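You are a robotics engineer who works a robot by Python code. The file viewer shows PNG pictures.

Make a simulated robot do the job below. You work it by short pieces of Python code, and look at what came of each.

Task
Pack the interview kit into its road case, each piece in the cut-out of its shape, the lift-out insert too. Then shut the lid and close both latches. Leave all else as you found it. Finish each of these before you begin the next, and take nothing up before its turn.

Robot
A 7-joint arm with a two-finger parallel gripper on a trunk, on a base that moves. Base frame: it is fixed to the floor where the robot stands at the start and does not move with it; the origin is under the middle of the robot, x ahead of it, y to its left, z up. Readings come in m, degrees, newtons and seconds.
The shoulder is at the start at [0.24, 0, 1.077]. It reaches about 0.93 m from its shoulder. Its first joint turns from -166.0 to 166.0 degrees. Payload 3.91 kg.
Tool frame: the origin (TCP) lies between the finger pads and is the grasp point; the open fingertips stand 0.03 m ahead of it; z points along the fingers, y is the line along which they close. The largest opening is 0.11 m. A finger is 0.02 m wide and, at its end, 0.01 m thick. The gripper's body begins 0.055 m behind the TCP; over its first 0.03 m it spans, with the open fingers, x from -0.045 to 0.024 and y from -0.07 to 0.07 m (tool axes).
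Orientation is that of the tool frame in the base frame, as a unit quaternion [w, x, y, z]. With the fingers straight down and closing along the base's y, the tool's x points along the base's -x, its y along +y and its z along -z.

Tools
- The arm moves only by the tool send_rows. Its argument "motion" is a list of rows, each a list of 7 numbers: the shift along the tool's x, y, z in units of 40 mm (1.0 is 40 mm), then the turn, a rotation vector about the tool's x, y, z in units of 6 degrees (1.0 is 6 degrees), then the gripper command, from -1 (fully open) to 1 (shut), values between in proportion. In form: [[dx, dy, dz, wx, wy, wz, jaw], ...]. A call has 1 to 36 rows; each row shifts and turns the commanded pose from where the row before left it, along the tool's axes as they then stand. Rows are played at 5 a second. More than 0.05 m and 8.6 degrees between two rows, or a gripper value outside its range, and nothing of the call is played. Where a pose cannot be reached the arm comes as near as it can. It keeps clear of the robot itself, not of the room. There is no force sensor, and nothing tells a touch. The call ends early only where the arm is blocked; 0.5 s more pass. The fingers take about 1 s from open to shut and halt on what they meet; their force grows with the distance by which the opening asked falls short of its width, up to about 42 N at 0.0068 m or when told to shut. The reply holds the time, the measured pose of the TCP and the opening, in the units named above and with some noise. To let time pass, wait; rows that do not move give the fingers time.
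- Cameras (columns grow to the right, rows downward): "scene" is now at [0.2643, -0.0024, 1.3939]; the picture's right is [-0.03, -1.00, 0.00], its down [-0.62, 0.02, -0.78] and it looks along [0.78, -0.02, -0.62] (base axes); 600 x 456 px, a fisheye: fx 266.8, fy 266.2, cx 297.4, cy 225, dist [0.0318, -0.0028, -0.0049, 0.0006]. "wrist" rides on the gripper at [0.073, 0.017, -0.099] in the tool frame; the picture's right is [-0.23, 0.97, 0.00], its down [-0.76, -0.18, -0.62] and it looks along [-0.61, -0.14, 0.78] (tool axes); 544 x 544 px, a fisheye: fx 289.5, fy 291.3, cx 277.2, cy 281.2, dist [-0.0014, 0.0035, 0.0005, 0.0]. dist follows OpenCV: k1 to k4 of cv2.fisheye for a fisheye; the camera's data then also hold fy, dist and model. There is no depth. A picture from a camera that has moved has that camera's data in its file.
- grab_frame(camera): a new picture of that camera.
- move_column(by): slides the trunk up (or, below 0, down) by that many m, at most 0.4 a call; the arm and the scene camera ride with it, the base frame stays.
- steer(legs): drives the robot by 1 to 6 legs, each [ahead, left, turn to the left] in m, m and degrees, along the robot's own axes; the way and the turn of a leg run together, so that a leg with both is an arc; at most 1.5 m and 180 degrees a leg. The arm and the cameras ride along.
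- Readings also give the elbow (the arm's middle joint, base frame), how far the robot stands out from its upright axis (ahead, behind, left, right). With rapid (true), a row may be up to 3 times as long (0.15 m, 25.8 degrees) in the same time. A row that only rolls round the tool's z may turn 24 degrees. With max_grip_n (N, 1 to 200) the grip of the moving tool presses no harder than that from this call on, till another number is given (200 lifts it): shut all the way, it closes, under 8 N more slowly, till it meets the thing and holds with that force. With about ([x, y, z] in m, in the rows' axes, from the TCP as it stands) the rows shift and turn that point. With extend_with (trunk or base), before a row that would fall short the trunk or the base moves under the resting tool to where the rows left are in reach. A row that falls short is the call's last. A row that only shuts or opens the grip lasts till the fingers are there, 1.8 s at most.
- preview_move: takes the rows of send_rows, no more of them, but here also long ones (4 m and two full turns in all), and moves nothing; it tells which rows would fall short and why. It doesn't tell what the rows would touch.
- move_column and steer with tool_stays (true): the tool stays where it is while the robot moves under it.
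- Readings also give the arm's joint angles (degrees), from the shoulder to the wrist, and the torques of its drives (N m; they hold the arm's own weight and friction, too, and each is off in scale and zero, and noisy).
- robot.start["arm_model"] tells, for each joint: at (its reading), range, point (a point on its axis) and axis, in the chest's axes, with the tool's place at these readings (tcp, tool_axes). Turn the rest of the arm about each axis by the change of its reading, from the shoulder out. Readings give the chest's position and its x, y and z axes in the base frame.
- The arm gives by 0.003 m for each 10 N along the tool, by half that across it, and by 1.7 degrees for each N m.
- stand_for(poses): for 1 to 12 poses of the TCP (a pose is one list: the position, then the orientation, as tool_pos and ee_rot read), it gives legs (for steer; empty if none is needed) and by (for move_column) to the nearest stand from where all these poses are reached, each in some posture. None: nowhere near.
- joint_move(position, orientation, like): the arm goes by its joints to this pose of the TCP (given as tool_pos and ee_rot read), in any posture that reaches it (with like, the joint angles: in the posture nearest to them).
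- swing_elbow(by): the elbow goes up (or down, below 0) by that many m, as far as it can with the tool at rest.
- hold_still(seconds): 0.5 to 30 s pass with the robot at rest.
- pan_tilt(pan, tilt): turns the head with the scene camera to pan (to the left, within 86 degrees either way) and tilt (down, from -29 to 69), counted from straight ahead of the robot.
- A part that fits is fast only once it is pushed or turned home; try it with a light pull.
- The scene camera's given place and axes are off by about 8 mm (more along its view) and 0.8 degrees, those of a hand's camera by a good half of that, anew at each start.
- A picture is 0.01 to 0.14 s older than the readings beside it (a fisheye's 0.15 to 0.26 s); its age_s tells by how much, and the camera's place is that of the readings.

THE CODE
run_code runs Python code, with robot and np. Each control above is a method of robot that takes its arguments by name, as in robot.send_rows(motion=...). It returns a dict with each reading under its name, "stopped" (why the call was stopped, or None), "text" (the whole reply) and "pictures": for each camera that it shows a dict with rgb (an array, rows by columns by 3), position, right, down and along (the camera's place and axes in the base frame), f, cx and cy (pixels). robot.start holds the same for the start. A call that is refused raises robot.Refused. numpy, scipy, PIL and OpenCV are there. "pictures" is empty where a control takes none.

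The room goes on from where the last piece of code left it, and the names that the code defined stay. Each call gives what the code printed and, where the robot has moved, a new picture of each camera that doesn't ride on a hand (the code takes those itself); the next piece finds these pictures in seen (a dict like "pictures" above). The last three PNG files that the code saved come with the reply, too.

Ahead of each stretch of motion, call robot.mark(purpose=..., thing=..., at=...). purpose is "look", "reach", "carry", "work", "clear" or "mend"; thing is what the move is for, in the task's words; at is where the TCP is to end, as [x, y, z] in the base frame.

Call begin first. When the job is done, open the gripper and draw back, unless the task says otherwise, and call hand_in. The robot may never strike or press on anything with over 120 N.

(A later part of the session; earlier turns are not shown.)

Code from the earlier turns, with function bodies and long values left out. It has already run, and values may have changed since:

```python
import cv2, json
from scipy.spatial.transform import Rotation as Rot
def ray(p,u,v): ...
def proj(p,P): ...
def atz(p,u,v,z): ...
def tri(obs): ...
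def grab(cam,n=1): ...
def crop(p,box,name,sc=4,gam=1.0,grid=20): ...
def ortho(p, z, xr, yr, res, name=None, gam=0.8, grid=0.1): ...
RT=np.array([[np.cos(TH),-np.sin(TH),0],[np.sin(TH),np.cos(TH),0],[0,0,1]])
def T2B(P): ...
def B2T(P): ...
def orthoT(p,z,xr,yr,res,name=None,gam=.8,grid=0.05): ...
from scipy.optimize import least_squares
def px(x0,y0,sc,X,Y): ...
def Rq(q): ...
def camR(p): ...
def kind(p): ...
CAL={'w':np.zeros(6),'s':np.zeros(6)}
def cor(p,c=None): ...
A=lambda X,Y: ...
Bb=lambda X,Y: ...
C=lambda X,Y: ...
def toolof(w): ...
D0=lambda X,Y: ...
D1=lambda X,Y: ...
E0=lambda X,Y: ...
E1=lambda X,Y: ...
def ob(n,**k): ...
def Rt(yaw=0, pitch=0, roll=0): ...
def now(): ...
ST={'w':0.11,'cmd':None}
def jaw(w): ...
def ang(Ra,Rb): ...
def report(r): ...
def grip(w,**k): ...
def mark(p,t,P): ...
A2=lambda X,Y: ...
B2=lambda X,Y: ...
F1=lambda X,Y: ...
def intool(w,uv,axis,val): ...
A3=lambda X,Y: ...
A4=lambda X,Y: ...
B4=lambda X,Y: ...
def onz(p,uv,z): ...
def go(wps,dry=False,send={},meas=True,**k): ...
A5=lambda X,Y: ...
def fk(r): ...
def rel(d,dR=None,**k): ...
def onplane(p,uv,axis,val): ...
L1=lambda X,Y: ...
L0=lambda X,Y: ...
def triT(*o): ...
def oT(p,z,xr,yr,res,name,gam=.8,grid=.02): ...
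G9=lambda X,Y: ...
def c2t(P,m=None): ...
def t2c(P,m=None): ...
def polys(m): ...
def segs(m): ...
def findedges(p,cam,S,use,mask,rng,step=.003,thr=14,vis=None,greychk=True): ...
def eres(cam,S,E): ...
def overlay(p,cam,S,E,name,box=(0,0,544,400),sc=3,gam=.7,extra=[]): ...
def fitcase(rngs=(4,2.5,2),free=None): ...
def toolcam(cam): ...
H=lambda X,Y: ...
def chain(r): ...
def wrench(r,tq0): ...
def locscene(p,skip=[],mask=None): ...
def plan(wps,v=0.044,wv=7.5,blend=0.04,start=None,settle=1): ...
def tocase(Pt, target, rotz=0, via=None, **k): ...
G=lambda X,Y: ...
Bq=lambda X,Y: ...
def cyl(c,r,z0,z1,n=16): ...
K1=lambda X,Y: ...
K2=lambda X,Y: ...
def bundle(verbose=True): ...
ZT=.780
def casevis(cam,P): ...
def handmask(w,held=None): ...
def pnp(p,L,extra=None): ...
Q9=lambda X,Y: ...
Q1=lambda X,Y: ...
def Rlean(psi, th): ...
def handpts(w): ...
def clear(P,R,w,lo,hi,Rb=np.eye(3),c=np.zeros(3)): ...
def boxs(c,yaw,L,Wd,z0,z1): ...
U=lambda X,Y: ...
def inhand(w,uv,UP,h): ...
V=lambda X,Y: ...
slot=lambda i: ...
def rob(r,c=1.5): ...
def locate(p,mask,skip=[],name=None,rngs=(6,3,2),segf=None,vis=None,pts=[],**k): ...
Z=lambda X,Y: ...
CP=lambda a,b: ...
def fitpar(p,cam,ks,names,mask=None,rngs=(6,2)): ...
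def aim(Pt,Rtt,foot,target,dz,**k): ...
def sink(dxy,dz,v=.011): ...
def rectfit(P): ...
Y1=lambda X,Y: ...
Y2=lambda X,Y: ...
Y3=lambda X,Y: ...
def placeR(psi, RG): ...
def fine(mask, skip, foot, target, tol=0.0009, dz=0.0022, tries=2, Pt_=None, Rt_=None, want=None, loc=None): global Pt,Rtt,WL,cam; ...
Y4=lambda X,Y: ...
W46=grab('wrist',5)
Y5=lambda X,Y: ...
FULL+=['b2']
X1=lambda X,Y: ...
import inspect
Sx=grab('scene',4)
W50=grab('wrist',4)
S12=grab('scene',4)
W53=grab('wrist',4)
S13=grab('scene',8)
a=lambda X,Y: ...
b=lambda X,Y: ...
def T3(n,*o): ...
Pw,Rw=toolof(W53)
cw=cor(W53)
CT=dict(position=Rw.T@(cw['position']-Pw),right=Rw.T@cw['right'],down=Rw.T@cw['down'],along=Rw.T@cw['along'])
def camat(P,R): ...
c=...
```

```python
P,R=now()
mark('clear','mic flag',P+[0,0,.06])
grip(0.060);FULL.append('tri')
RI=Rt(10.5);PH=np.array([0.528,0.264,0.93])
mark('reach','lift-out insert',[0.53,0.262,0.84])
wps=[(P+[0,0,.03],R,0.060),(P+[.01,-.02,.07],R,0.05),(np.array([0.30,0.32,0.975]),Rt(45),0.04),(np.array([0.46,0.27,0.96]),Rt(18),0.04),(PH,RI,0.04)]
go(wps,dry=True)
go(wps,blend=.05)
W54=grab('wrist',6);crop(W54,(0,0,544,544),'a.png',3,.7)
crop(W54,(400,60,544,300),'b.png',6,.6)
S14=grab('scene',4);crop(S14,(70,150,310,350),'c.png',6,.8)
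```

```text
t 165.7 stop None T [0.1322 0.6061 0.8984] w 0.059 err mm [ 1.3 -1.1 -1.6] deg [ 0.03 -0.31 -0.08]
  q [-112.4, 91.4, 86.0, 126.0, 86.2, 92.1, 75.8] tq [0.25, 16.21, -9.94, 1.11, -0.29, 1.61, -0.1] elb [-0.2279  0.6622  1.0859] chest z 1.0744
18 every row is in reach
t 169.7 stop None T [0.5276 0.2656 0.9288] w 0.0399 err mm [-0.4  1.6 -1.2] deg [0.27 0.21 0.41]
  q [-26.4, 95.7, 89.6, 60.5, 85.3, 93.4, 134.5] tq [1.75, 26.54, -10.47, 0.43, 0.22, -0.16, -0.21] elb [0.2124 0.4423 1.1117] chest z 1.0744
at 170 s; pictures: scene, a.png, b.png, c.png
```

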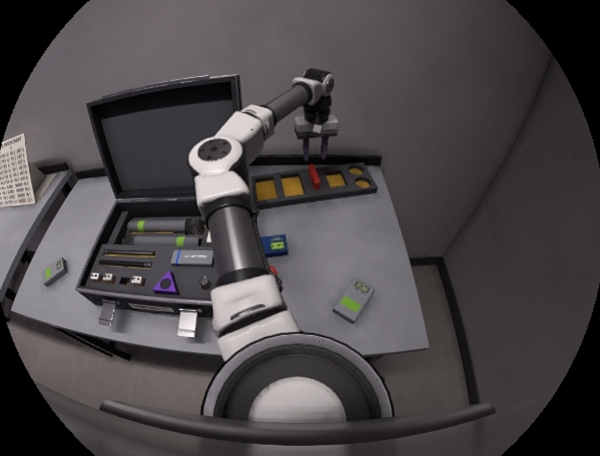

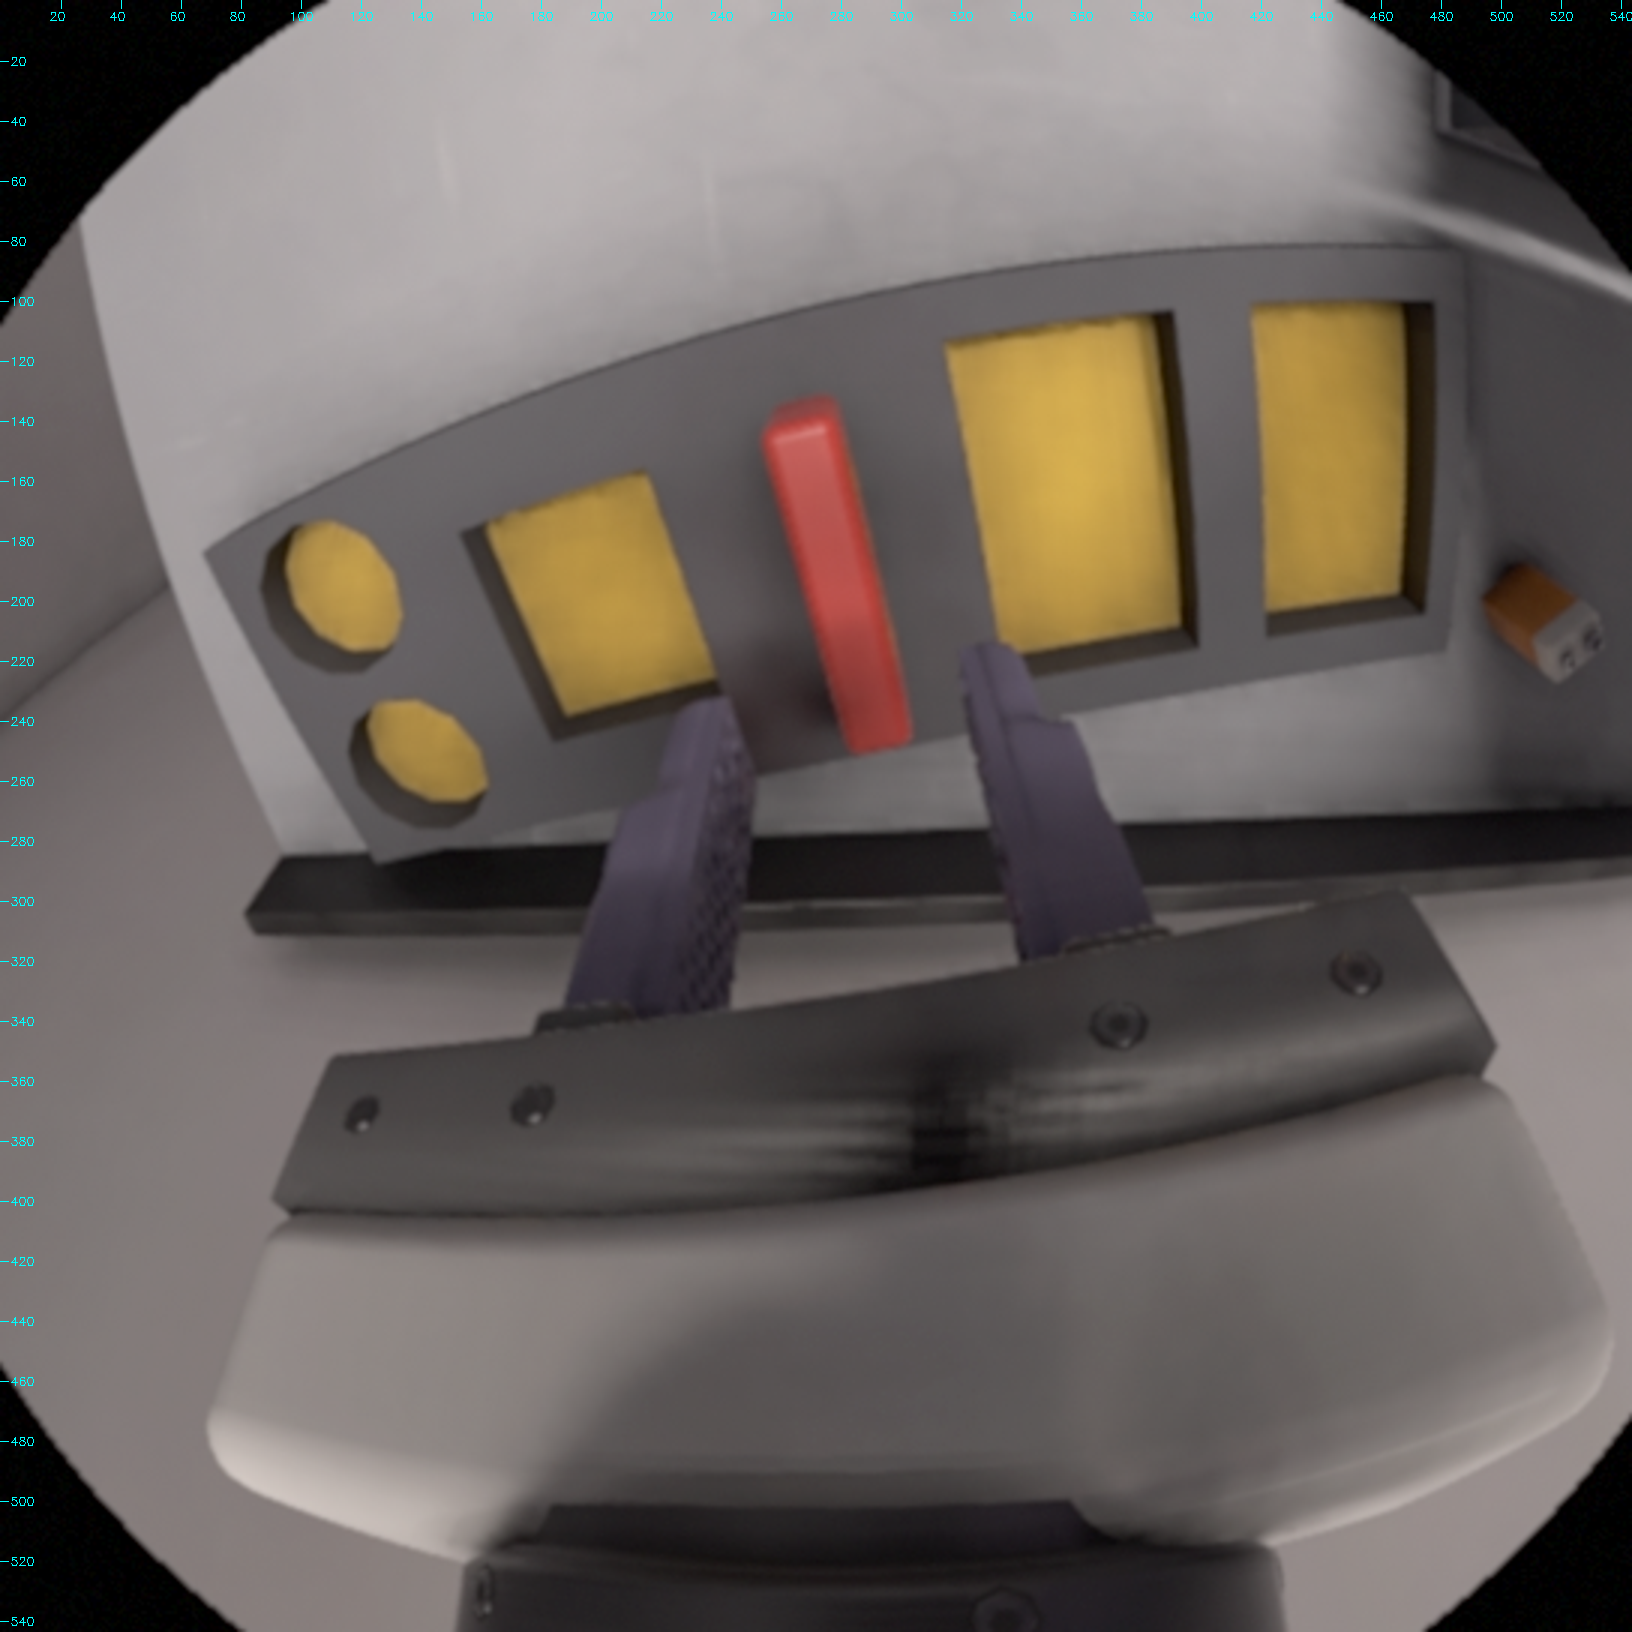

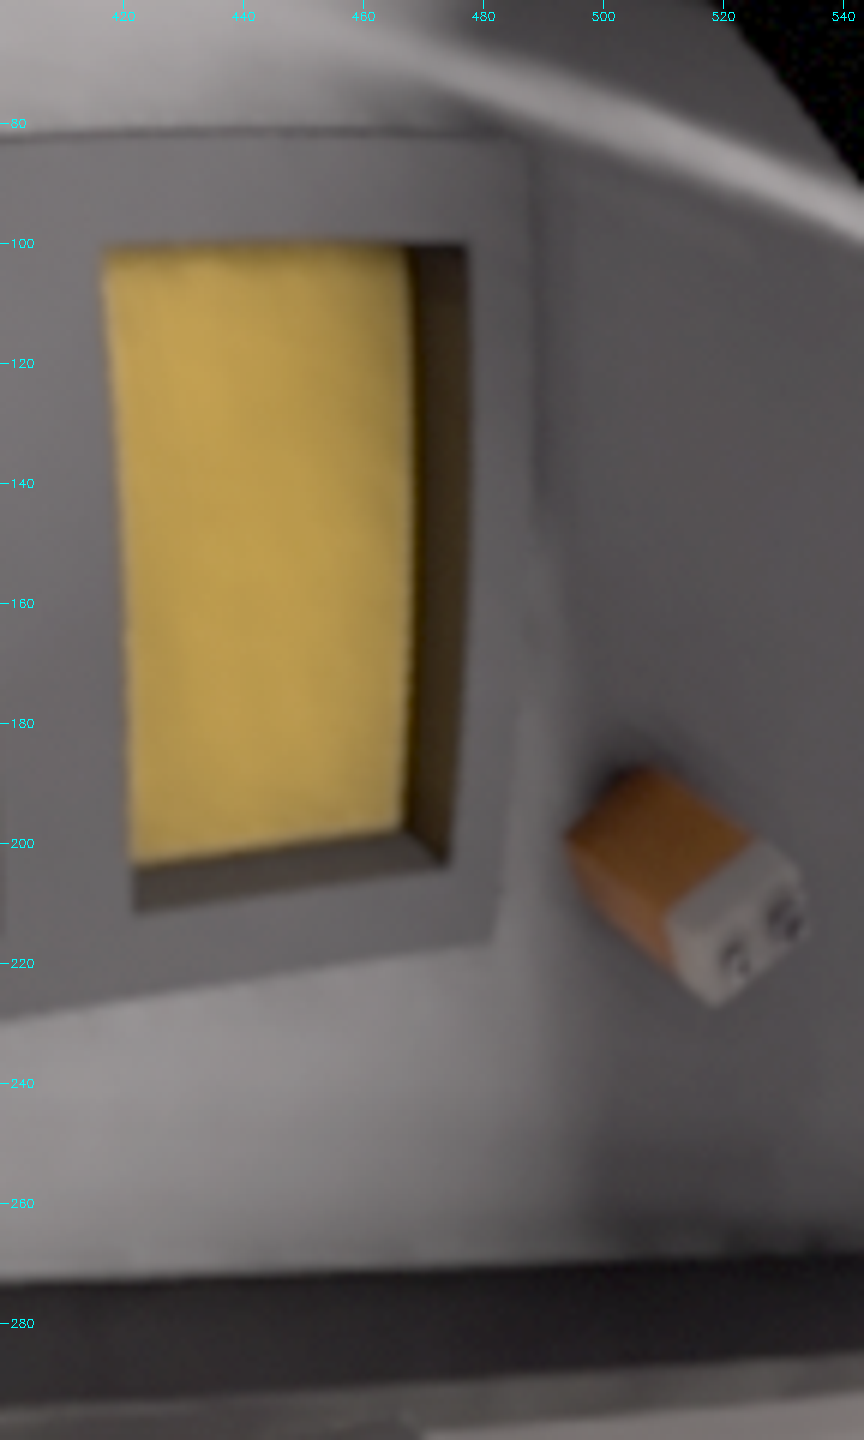

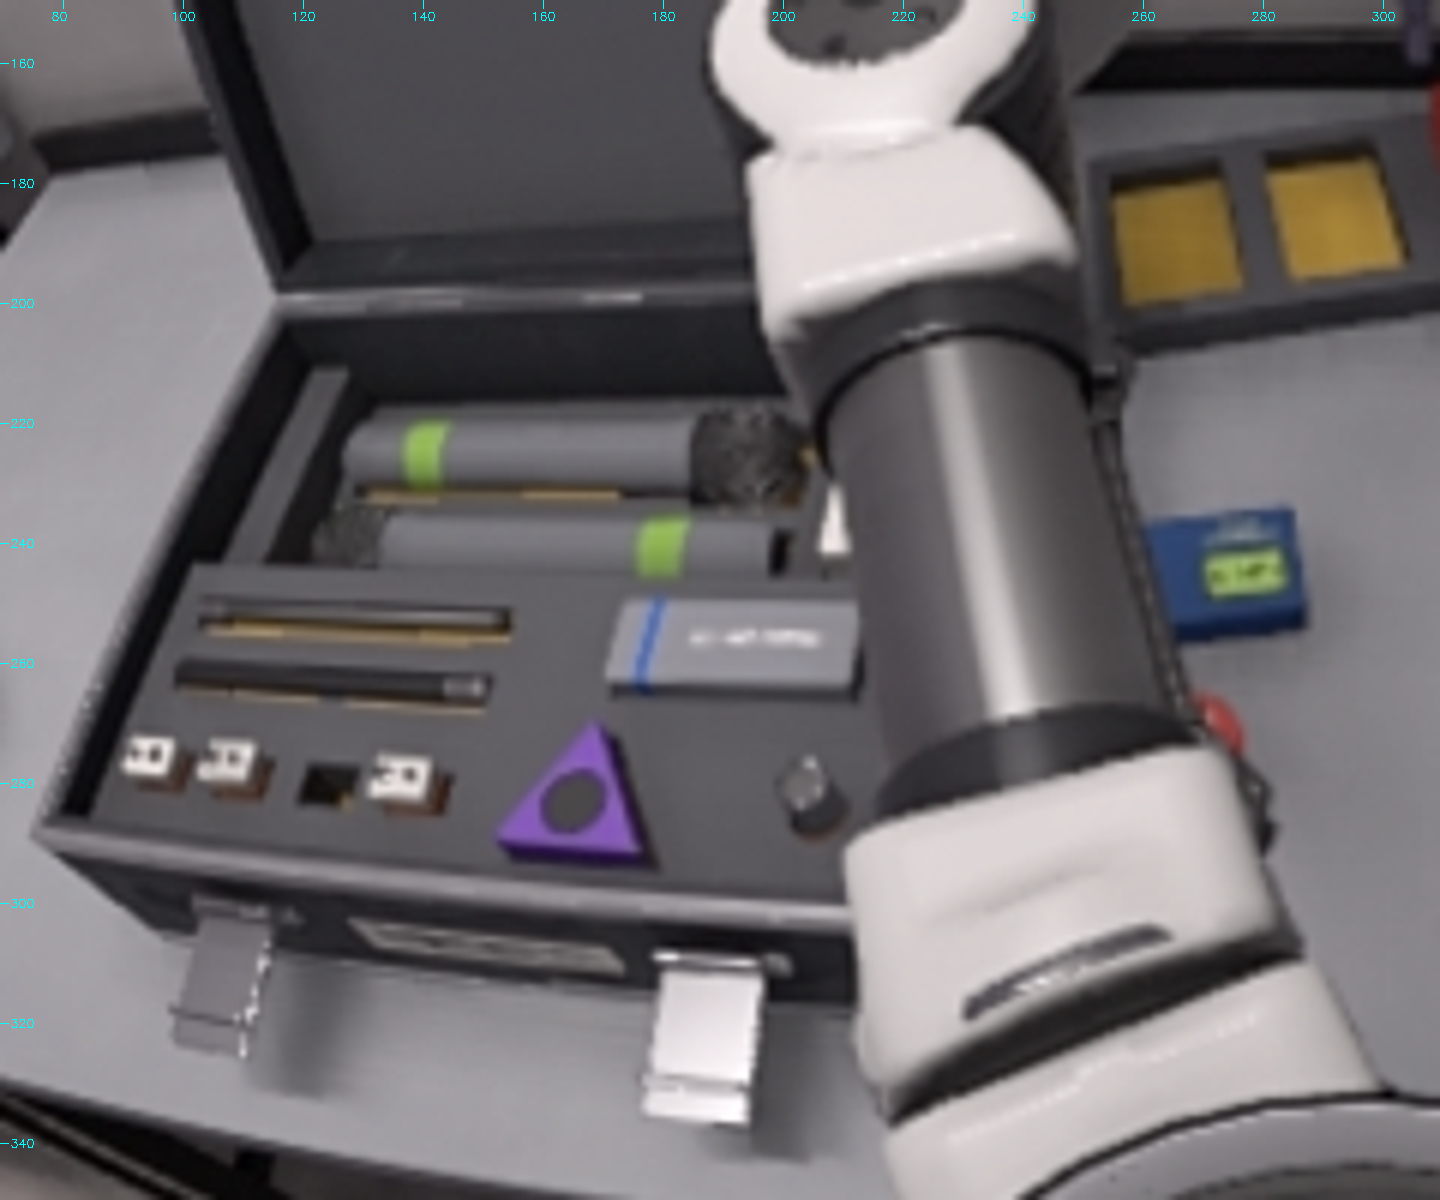

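```python
d=lambda X,Y:px(400,60,6,X,Y)
print('bat bottom',onz(W54,d(565,835),ZT),onz(W54,d(650,765),ZT))
print('bat top',[onz(W54,d(*q),ZT+.0445) for q in [(678,938),(785,858),(812,925),(715,1008)]])
ZI=0.803
for n,q in dict(FR=(203,552),BR=(378,863),FL=(1462,250),BL=(1448,650),r1=(459,533),r2=(648,470),r3=(555,742),p1=(943,343),p2=(1174,309),p3=(1200,647),q1=(1250,303),q2=(1435,302),q3=(1425,613),q4=(1267,638)).items():print(n,onz(W54,H(*q),ZI))
for n,q in dict(h1=(762,432),h2=(838,412),h3=(913,741),h4=(852,755)).items():print(n,onz(W54,H(*q),0.838))
T3('rx FR',(W46,b(601,738)),(W50,c(338,685)),(W54,H(459,533)))
T3('rx BR',(W46,b(326,885)),(W50,c(180,788)),(W54,H(555,742)))
T3('rx FL',(W46,b(776,1027)),(W50,c(548,914)),(W54,H(648,470)))
T3('FR',(W46,b(470,122)),(W50,c(85,195)),(W54,H(203,552)))
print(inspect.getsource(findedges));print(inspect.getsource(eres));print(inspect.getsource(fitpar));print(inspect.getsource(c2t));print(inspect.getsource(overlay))
```

```text
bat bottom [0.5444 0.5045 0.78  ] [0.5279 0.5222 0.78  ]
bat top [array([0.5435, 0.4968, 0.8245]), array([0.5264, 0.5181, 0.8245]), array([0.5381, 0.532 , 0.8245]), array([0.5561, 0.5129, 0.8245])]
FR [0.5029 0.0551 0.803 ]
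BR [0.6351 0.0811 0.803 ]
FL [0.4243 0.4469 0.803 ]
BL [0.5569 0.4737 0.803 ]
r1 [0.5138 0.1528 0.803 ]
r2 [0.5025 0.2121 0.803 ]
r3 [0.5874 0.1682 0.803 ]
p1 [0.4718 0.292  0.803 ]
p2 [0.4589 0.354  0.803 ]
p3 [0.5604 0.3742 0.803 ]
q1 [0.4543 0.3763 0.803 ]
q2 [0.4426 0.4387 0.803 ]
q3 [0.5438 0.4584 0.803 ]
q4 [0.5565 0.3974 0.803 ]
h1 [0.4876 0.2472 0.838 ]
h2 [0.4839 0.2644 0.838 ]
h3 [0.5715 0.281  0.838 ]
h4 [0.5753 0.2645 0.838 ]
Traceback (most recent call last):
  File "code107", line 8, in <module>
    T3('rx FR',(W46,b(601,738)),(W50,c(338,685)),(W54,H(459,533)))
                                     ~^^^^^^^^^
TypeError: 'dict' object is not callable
at 170 s; pictures: none, as the robot has not moved
```

```python
def rz(y):y=np.radians(y);return np.array([[np.cos(y),-np.sin(y),0],[np.sin(y),np.cos(y),0],[0,0,1]])
I=dict(u=.5298,v=.2642,z=.803,yaw=11.3,hw=.0675,hl=.1998)
i2t=lambda P,m=None:(lambda m:np.asarray(P,float)@rz(m['yaw']).T+[m['u'],m['v'],m['z']])(m or I)
t2i=lambda P,m=None:(lambda m:(np.asarray(P,float)-[m['u'],m['v'],m['z']])@rz(m['yaw']))(m or I)
L_=lambda *q:t2i(onz(W54,H(*q),.803))
r1,r2,r3=L_(459,533),L_(648,470),L_(555,742);p1,p2,p3=L_(943,343),L_(1174,309),L_(1200,647);q1,q2,q3=L_(1250,303),L_(1435,302),L_(1425,613)
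I.update(rx0=r1[0],rx1=r3[0],rxt0=r1[1],rxt1=r2[1],pR0=p1[0],pR1=p3[0],pRt0=p1[1],pRt1=p2[1],pL0=q1[0],pL1=q3[0],pLt0=q1[1],pLt1=q2[1])
for k,pp in dict(c1=[(261,590),(402,615),(325,521),(345,673)],c2=[(349,750),(490,785),(405,699),(432,829)]).items():
    X=np.array([L_(*q) for q in pp]);x=least_squares(lambda x:np.hypot(X[:,0]-x[0],X[:,1]-x[1])-x[2],[*X.mean(0)[:2],.025]).x;I.update({k+'s':x[0],k+'t':x[1],k+'r':x[2]})
def ipolys(m):
    rect=lambda a0,a1,b0,b1:[(a0,b0),(a1,b0),(a1,b1),(a0,b1)]
    D={k:rect(m[k+'0'],m[k+'1'],m[k+'t0'],m[k+'t1']) for k in('rx','pR','pL')}
    for k in('c1','c2'):D[k]=[(m[k+'s']+m[k+'r']*np.cos(t),m[k+'t']+m[k+'r']*np.sin(t)) for t in np.arange(24)*np.pi/12]
    D['out']=rect(-m['hw'],m['hw'],-m['hl'],m['hl'])[::-1]
    return D
def isegs(m=None):
    m=m or I;S=[];N=[]
    for k,pl in ipolys(m).items():
        for i in range(len(pl)):S.append([[*pl[i],0],[*pl[(i+1)%len(pl)],0]]);N.append(k)
    return T2B(i2t(np.array(S),m)),N
def fitins(IMS,ks,rngs=(4,2.5,2),sj=1.0):
    J=np.zeros((len(IMS),6));x0=np.array([I[k] for k in ks])
    for rng in rngs:
        S,N=isegs();Es=[findedges(p,cor(p,CAL['w']+j),S,[True]*len(N),mk,rng,thr=7) for (p,mk),j in zip(IMS,J)]
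        def f(x):
            S=isegs({**I,**dict(zip(ks,x))})[0];JJ=x[len(ks):].reshape(-1,6)
            return np.concatenate([rob(eres(cor(p,CAL['w']+j),S,E)/.5)*.5 for (p,mk),j,E in zip(IMS,JJ,Es)]+[(JJ/[.001,.001,.001,.0015,.0015,.0015]/sj).ravel(),(x[:len(ks)]-x0)/np.array([1 if k=='yaw' else .005 for k in ks])])
        x=least_squares(f,np.r_[[I[k] for k in ks],J.ravel()],x_scale=np.r_[[.1 if k=='yaw' else .001 for k in ks],[.001]*J.size]).x
        I.update(zip(ks,map(float,x)));J=x[len(ks):].reshape(-1,6)
    S,N=isegs();print([(len(E),round(float(np.median(abs(eres(cor(p,CAL['w']+j),S,E)))),2)) for (p,mk),j,E in zip(IMS,J,Es)],np.round(J*1e3,1));print({k:round(float(v),4) for k,v in I.items()});return J,Es
IMS=[(W54,handmask(.04)),(W46,handmask(.04)),(W50,handmask(.072))]
J,Es=fitins(IMS,list(I.keys()))
for (p_,mk_),j,E,n in zip(IMS,J,Es,'abc'):overlay(p_,cor(p_,CAL['w']+j),isegs()[0],E,n+'.png',box=(0,40,544,340) if n=='a' else (0,60,260,400),sc=3)
```

```text
[(597, 0.13), (349, 0.16), (271, 0.13)] [[-0.   0.2 -0.7  0.1  0.9  1.4]
 [-0.5 -0.  -0.5 -0.5  0.3  0.1]
 [ 0.2 -0.5  1.1  1.1  1.5  0.6]]
{'u': 0.5295, 'v': 0.2646, 'z': 0.8046, 'yaw': 11.154, 'hw': 0.0673, 'hl': 0.1995, 'rx0': -0.0377, 'rx1': 0.0373, 'rxt0': -0.1056, 'rxt1': -0.0463, 'pR0': -0.0522, 'pR1': 0.0517, 'pRt0': 0.0386, 'pRt1': 0.1014, 'pL0': -0.0524, 'pL1': 0.0517, 'pLt0': 0.1243, 'pLt1': 0.1875, 'c1s': -0.0334, 'c1t': -0.1591, 'c1r': 0.0267, 'c2s': 0.0328, 'c2t': -0.1592, 'c2r': 0.0267}
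at 170 s; pictures: a.png, b.png, c.png
```

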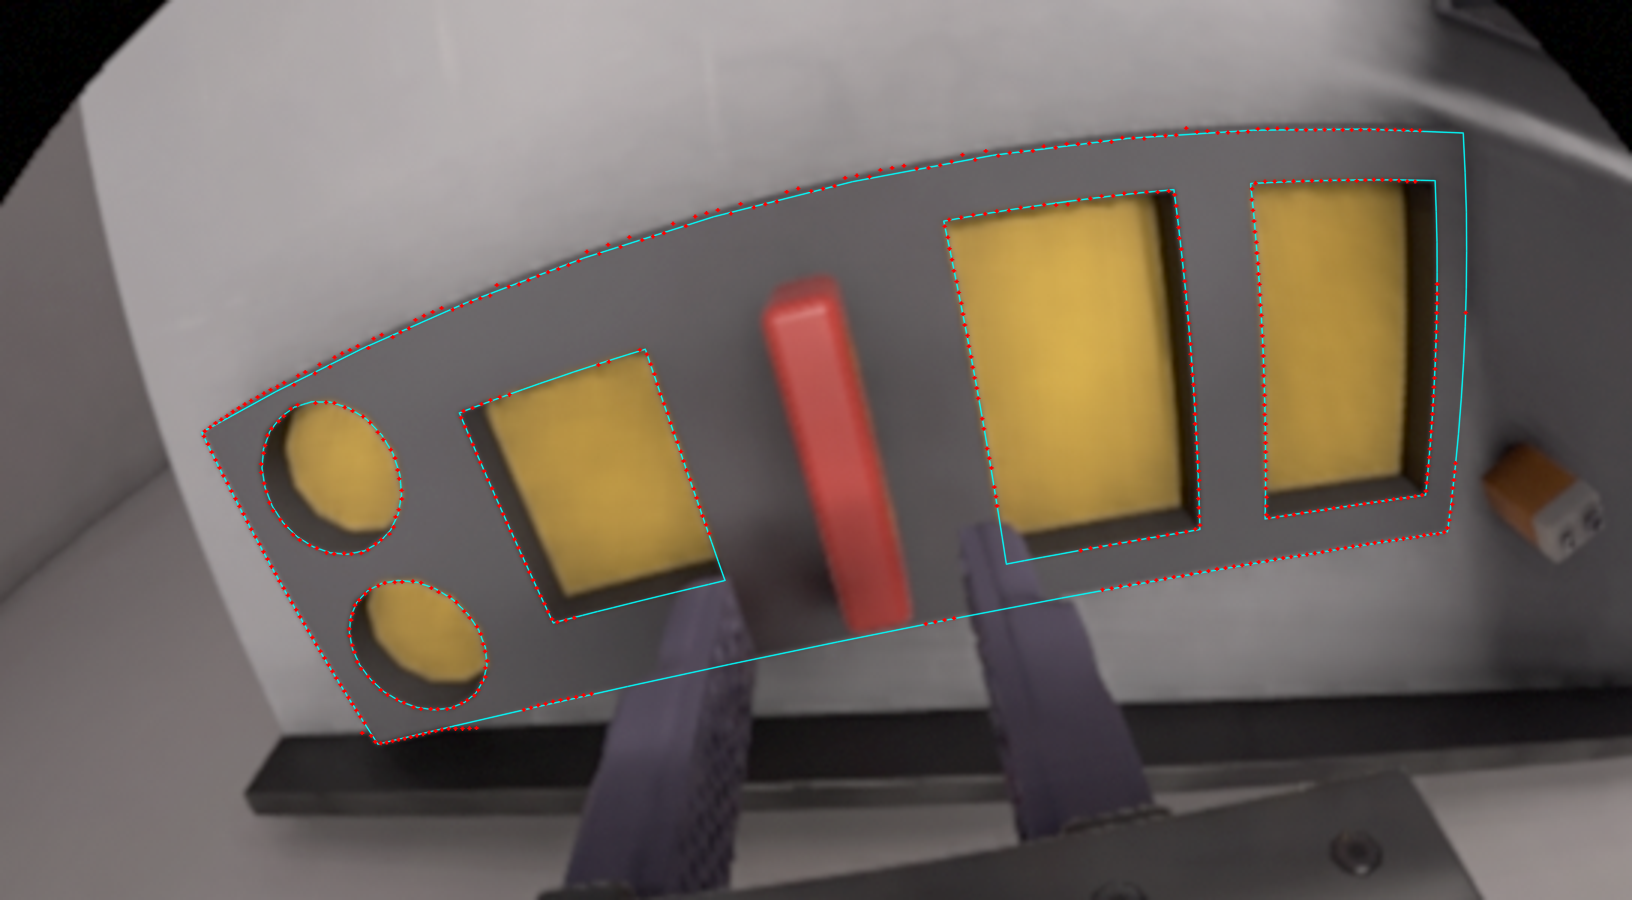

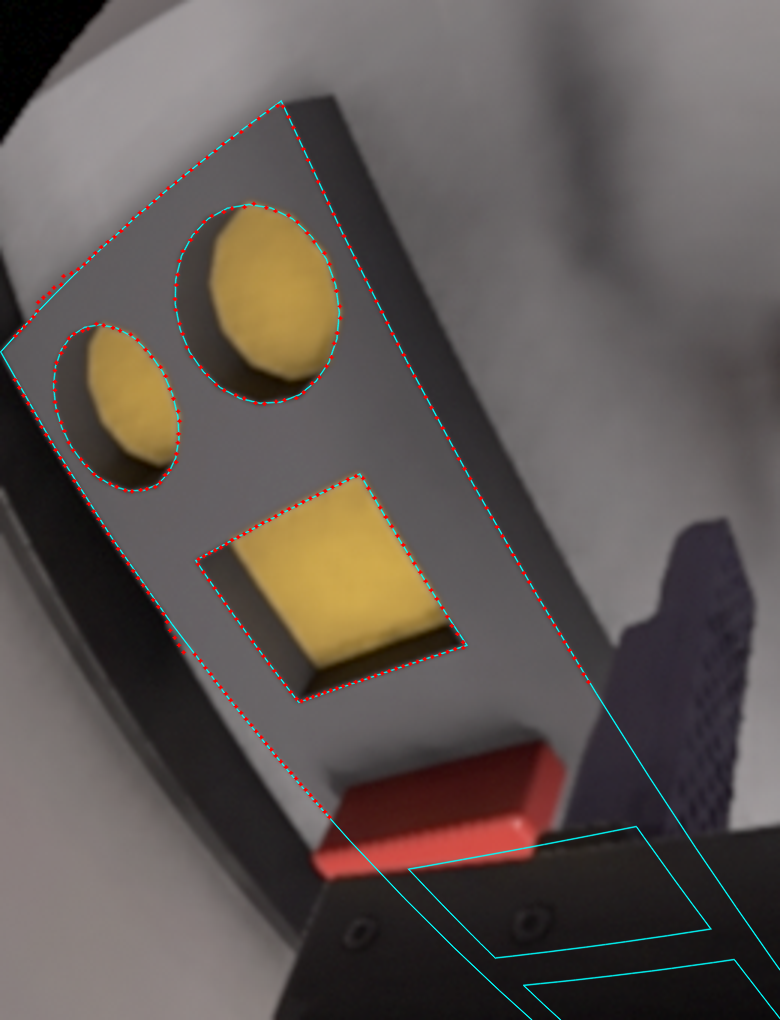

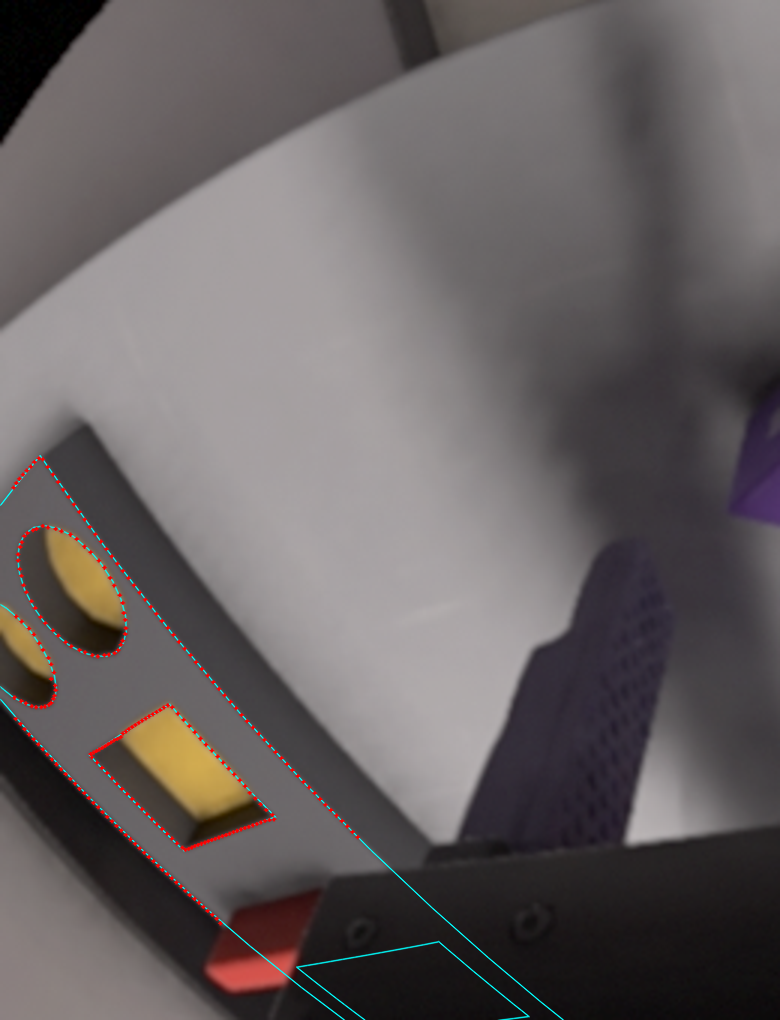

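```python
print(json.dumps(robot.start['arm_model']))
r=ST['r'];print(r['text'])
crop(S14,(150,40,370,260),'a.png',6,.8)
crop(S12,(150,110,450,260),'b.png',5,.8)
crop(Sx,(100,140,240,290),'c.png',8,.7)
```

```text
{"at": [-106.42, 89.08, 74.76, 118.85, 83.33, 103.76, 166.88], "range": [[-164.0, 164.0], [-66.0, 124.0], [-147.0, 147.0], [2.0, 147.0], [-164.0, 164.0], [-115.0, 115.0], [-172.0, 172.0]], "point": [[0.1, 0.0, 0.1], [0.1, 0.0, 0.0], [0.0695, 0.1036, -0.0017], [0.0309, 0.355, 0.0035], [0.1468, 0.364, 0.0349], [0.3784, 0.3101, 0.0931], [0.3784, 0.3101, 0.0231]], "axis": [[0.0, 0.0, -1.0], [0.9592, 0.2827, 0.0], [-0.2827, 0.9591, -0.016], [0.2565, 0.0595, -0.9647], [0.946, -0.2203, 0.238], [0.2269, 0.9739, 0.0], [0.0, 0.0, -1.0]], "slides": [false, false, false, false, false, false, false], "tcp": [0.3784, 0.3101, -0.1119], "tool_axes": [[-1.0, -0.0001, 0.0], [-0.0001, 1.0, 0.0], [0.0, 0.0, -1.0]]}
time: 169.7
tool_pos: [1.2328, 0.0564, 0.9297]
ee_rot: [-0.002, -0.19, 0.982, 0.002]
width: 0.0399
joint angles: [-26.4, 95.7, 89.6, 60.5, 85.3, 93.4, 134.5]
joint torques: [1.75, 26.54, -10.47, 0.43, 0.22, -0.16, -0.21]
elbow: [0.8901, 0.1697, 1.1117]
joints allow a turn about the tool's z of: [30.0, -310.0]
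trunk travel left (down, up): [-0.592, 0.091]
robot x, y, heading: [0.3432, -0.0649, 10.6]
stands out: [0.944, 0.34, 0.34, 0.34]
chest position: [0.4854, -0.0382, 1.0744]
chest axes: [[0.983, 0.1834, 0.0], [-0.1834, 0.983, 0.0], [0.0, 0.0, 1.0]]
head pan, tilt: [0.1, 52.0]
at 170 s; pictures: a.png, b.png, c.png
```

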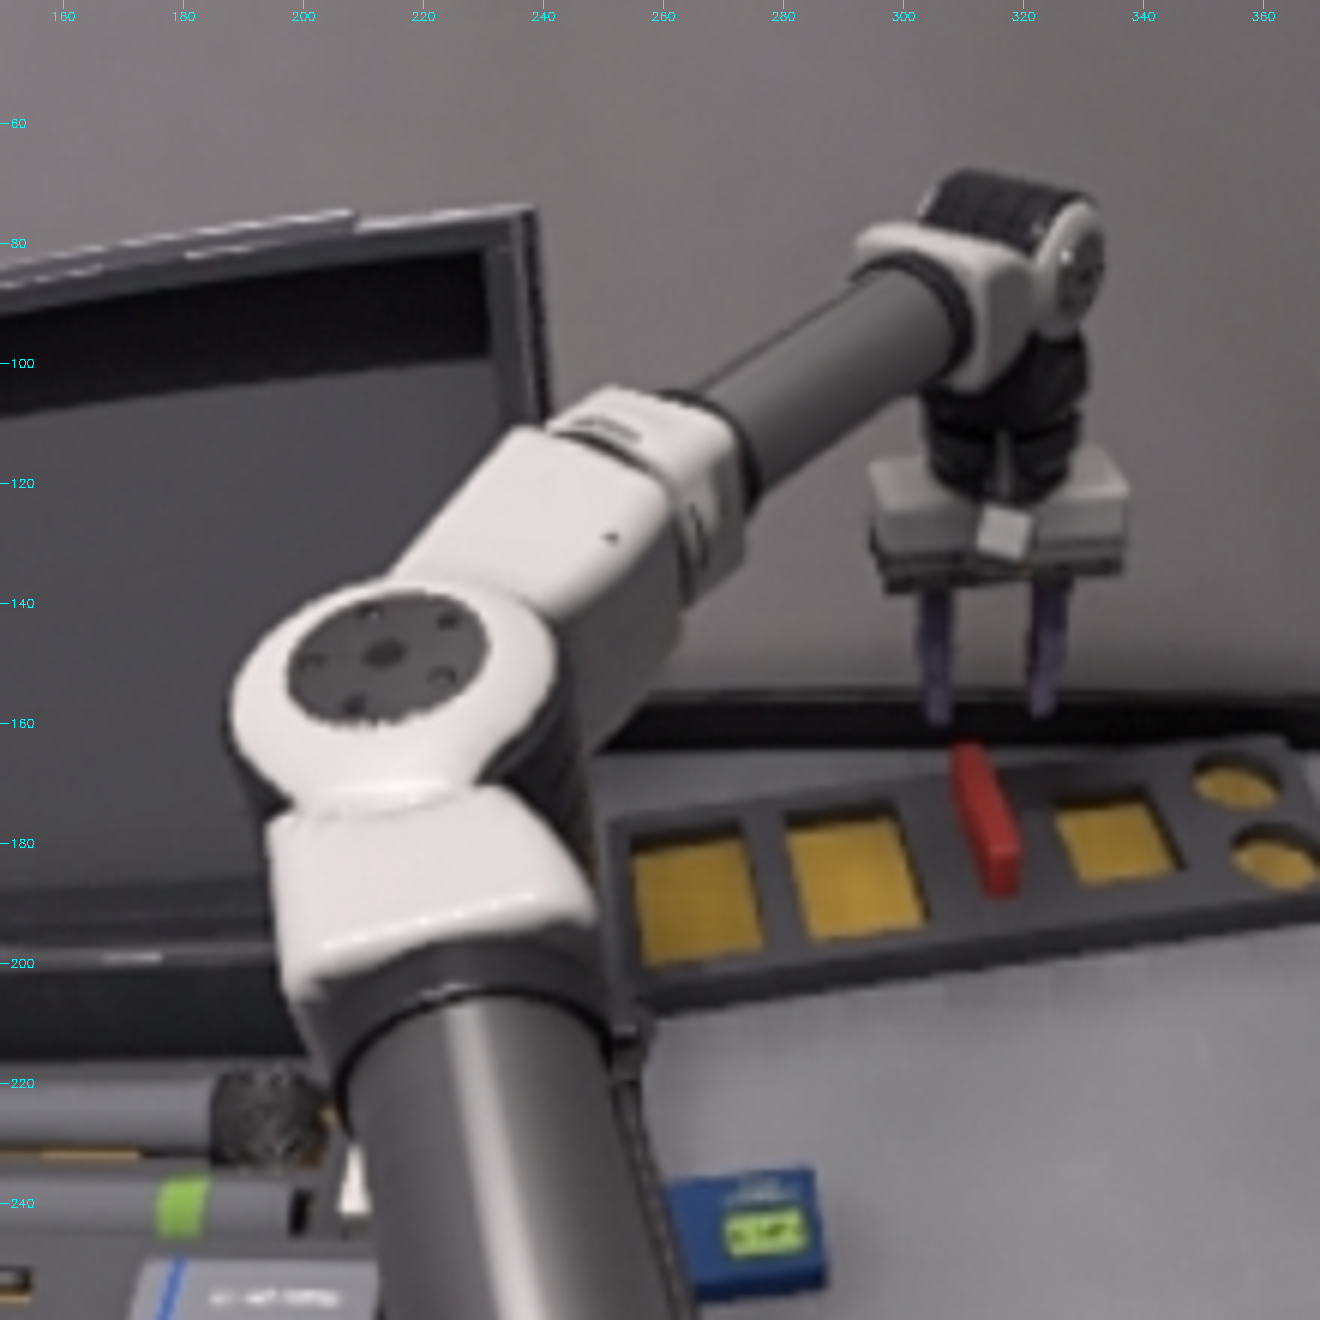

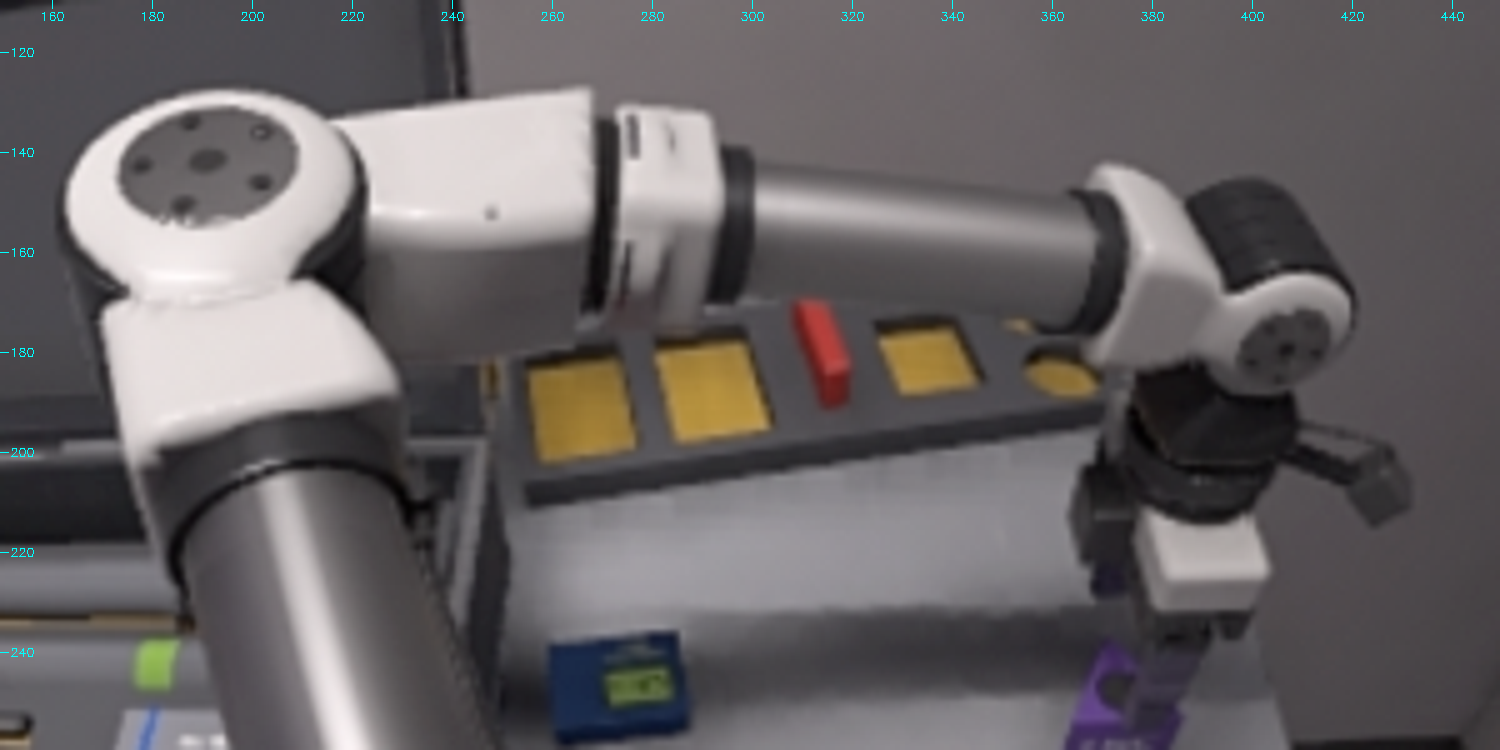

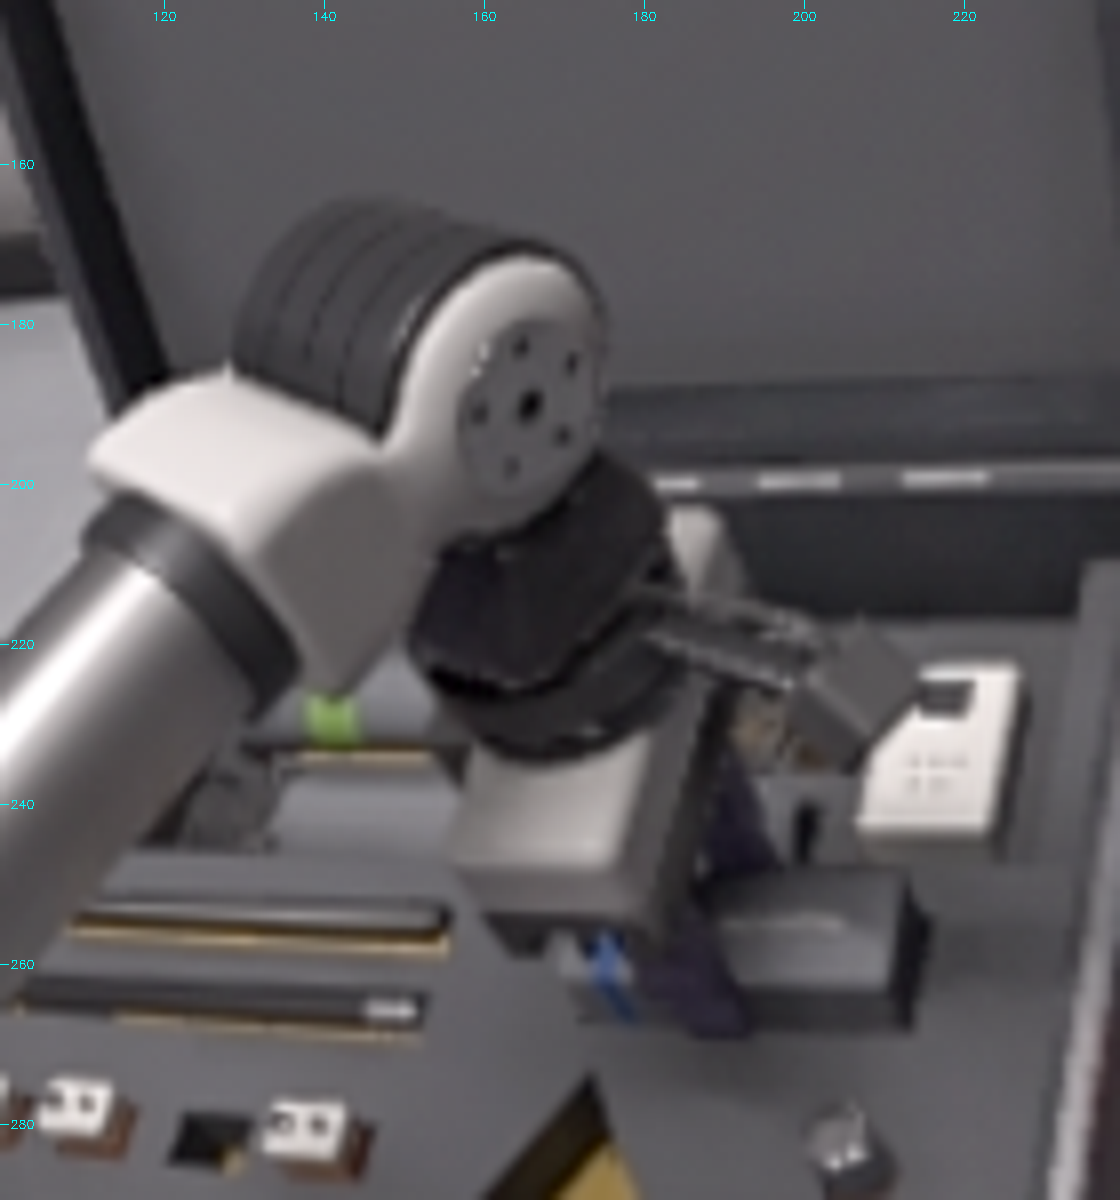

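```python
# lid as a box in its own frame
def lidbox(ang=104.3):
    a=np.radians(ang);e1=np.array([-np.cos(a),0,np.sin(a)]);e3=np.array([np.sin(a),0,np.cos(a)]);return np.array([e1,[0,1,0],e3]).T
HG=np.array([.388,0,.886])
def dlid(X,ang=104.3):
    Y=(np.atleast_2d(X)-HG)@lidbox(ang);lo=np.array([0,.449,0]);hi=np.array([.305,.875,.048])
    return np.linalg.norm(np.maximum(np.maximum(lo-Y,Y-hi),0),axis=1)
def armclear(P,R,sw,S=None):
    S=np.array([-.128,.317,1.074]) if S is None else S
    Wr=P-.205*R[:,2];d=Wr-S;D=np.linalg.norm(d)
    if D>.7233:return D,None,None,None
    n=d/D;h=np.sqrt(.3617**2-D*D/4);l=np.cross([0,0,1],n);l/=np.linalg.norm(l);up=np.cross(n,l)
    E=S+d/2+h*(l*np.cos(np.radians(sw))+up*np.sin(np.radians(sw)))
    ts=np.linspace(0,1,37);rad=np.where(ts<.42,.05,np.where(ts<.8,.03,.048))
    return D,E,(dlid(E+ts[:,None]*(Wr-E))-rad).min(),dlid(handpts(.045)@R.T+P).min()
def RB4(al,th,psi=None):
    # camera up, fingers pointing to the left and down
    ax=np.array([np.cos(np.radians(al)),np.sin(np.radians(al)),0])
    return Rot.from_rotvec(ax*np.radians(th)).as_matrix()@Rt(270+al if psi is None else psi)
BC=np.array([.5415,.5175,0])
print(onz(W54,d(565,835),ZT) if callable(d) else '')
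for al in(0,5,10):
  for th in(45,50,55):
    R=RB4(al,th);hd=np.array([np.sin(np.radians(al)),-np.cos(np.radians(al)),0]);t=np.radians(th)
    P=BC+hd*(.03*np.sin(t)-.008)+[0,0,.803+.01*np.sin(t)+.03*np.cos(t)]
    X=handpts(.045)@R.T+P;ov=X[X[:,1]<.475]
    print(al,th,P,R[:,2],[np.round(x,3) if x is not None else None for x in armclear(P,R,15)],'lowest over insert %.3f'%ov[:,2].min())
crop(W54,(480,170,544,240),'a.png',16,.55,grid=10)
```

```text
[0.5444 0.5045 0.78  ]
0 45 [0.5415 0.5043 0.8313] [ 0.      0.7071 -0.7071] [np.float64(0.678), array([0.204, 0.46 , 1.057]), np.float64(0.021), np.float64(0.038)] lowest over insert 0.838
0 50 [0.5415 0.5025 0.8299] [ 0.      0.766  -0.6428] [np.float64(0.679), array([0.207, 0.451, 1.05 ]), np.float64(0.031), np.float64(0.042)] lowest over insert 0.831
0 55 [0.5415 0.5009 0.8284] [ 0.      0.8192 -0.5736] [np.float64(0.682), array([0.21 , 0.442, 1.041]), np.float64(0.035), np.float64(0.045)] lowest over insert 0.823
5 45 [0.5427 0.5043 0.8313] [-0.0616  0.7044 -0.7071] [np.float64(0.692), array([0.211, 0.441, 1.052]), np.float64(0.026), np.float64(0.045)] lowest over insert 0.838
5 50 [0.5428 0.5026 0.8299] [-0.0668  0.7631 -0.6428] [np.float64(0.694), array([0.214, 0.43 , 1.044]), np.float64(0.031), np.float64(0.049)] lowest over insert 0.831
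5 55 [0.5429 0.501  0.8284] [-0.0714  0.816  -0.5736] [np.float64(0.698), array([0.217, 0.418, 1.034]), np.float64(0.037), np.float64(0.052)] lowest over insert 0.823
10 45 [0.5438 0.5045 0.8313] [-0.1228  0.6964 -0.7071] [np.float64(0.705), array([0.218, 0.417, 1.046]), np.float64(0.028), np.float64(0.052)] lowest over insert 0.838
10 50 [0.5441 0.5027 0.8299] [-0.133   0.7544 -0.6428] [np.float64(0.709), array([0.222, 0.402, 1.036]), np.float64(0.035), np.float64(0.055)] lowest over insert 0.831
10 55 [0.5444 0.5012 0.8284] [-0.1422  0.8067 -0.5736] [np.float64(0.713), array([0.224, 0.384, 1.025]), np.float64(0.046), np.float64(0.058)] lowest over insert 0.823
at 170 s; pictures: a.png
```

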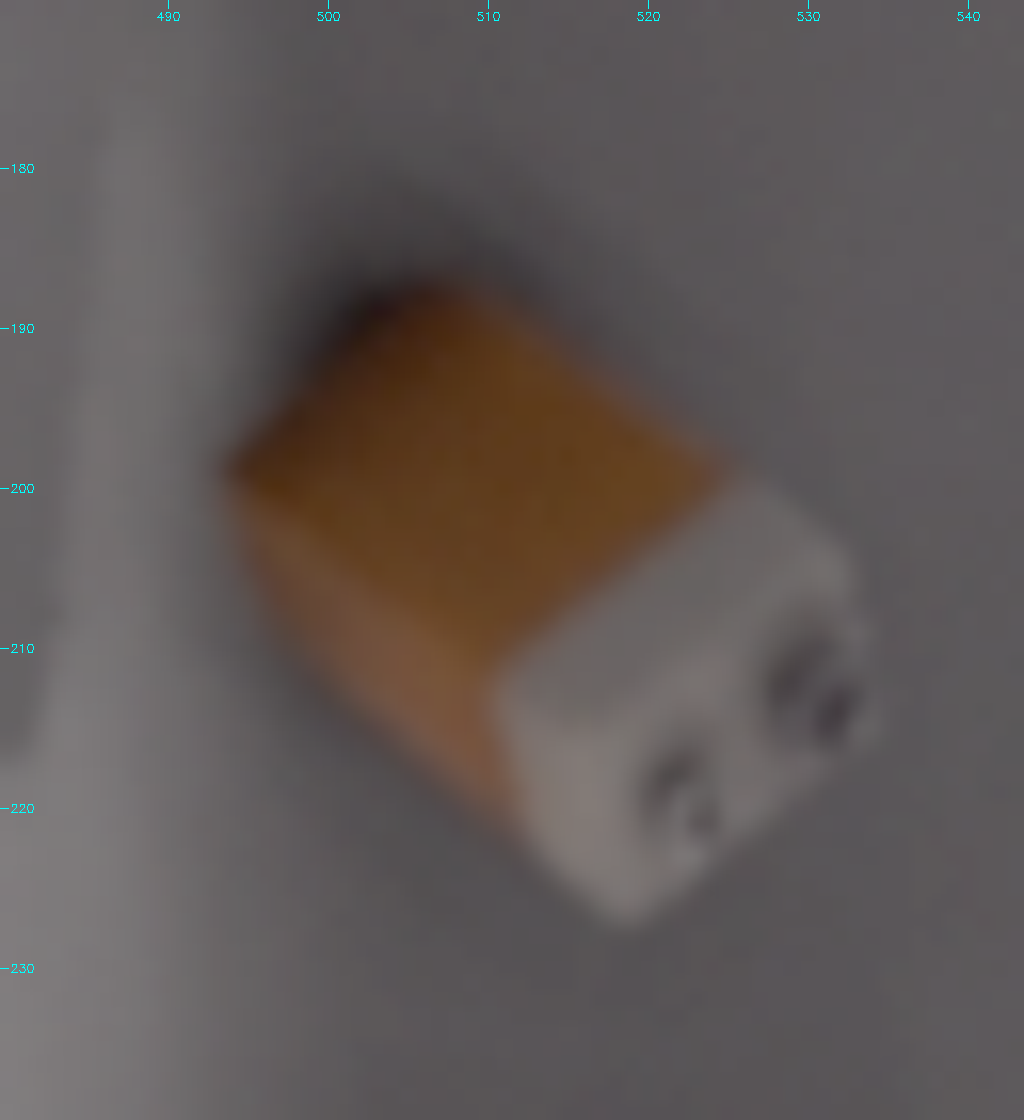

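```python
al,th=7,50
BC=np.array([.542,.519,0]);RGB_=RB4(al,th);hd=np.array([np.sin(np.radians(al)),-np.cos(np.radians(al)),0]);t=np.radians(th)
PGB=BC+hd*(.03*np.sin(t)-.008)+[0,0,.803+.01*np.sin(t)+.03*np.cos(t)]
PRE=PGB-.042*RGB_[:,2]
P,R=now();W0_=P-.205*R[:,2];W1_=PRE-.205*RGB_[:,2]
wps=[]
for s_ in np.linspace(0,1,7)[1:]:
    Rk=RB4(al,th*s_**1.3,11+(270+al-11)*s_);Wk=W0_+(W1_-W0_)*s_**1.8
    wps.append((Wk+.205*Rk[:,2],Rk,.045))
go(wps,dry=True,wv=8.4,blend=.01)
print(len(ST['poses']))
for Pk,Rk in ST['poses'][::3]+ST['poses'][-1:]:
    X=handpts(.045)@Rk.T+Pk;D,E_,ca,ch=armclear(Pk,Rk,15)
    print(Pk,'D %.3f arm %.3f hand %.3f umax %.3f zmin %.3f'%(D,ca,ch,X[:,0].max(),X[:,2].min()))
```

```text
36 every row is in reach
35
[0.5276 0.2676 0.9283] D 0.661 arm 0.088 hand 0.135 umax 0.586 zmin 0.898
[0.5277 0.2777 0.9255] D 0.660 arm 0.087 hand 0.117 umax 0.598 zmin 0.894
[0.5279 0.2903 0.9215] D 0.661 arm 0.085 hand 0.107 umax 0.597 zmin 0.889
[0.5283 0.3069 0.9157] D 0.662 arm 0.082 hand 0.108 umax 0.585 zmin 0.884
[0.5292 0.3252 0.9091] D 0.663 arm 0.079 hand 0.110 umax 0.593 zmin 0.875
[0.5304 0.3449 0.9018] D 0.667 arm 0.075 hand 0.092 umax 0.608 zmin 0.864
[0.5323 0.366  0.8941] D 0.668 arm 0.070 hand 0.066 umax 0.630 zmin 0.853
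[0.5344 0.3876 0.8863] D 0.675 arm 0.065 hand 0.054 umax 0.641 zmin 0.844
[0.5374 0.41   0.8784] D 0.677 arm 0.060 hand 0.054 umax 0.647 zmin 0.835
[0.5405 0.4324 0.8706] D 0.686 arm 0.055 hand 0.056 umax 0.639 zmin 0.829
[0.5445 0.4546 0.863 ] D 0.690 arm 0.050 hand 0.052 umax 0.617 zmin 0.828
[0.5476 0.4713 0.8572] D 0.699 arm 0.049 hand 0.052 umax 0.619 zmin 0.830
[0.5477 0.4722 0.8569] D 0.700 arm 0.049 hand 0.052 umax 0.620 zmin 0.830
at 170 s; pictures: scene
```

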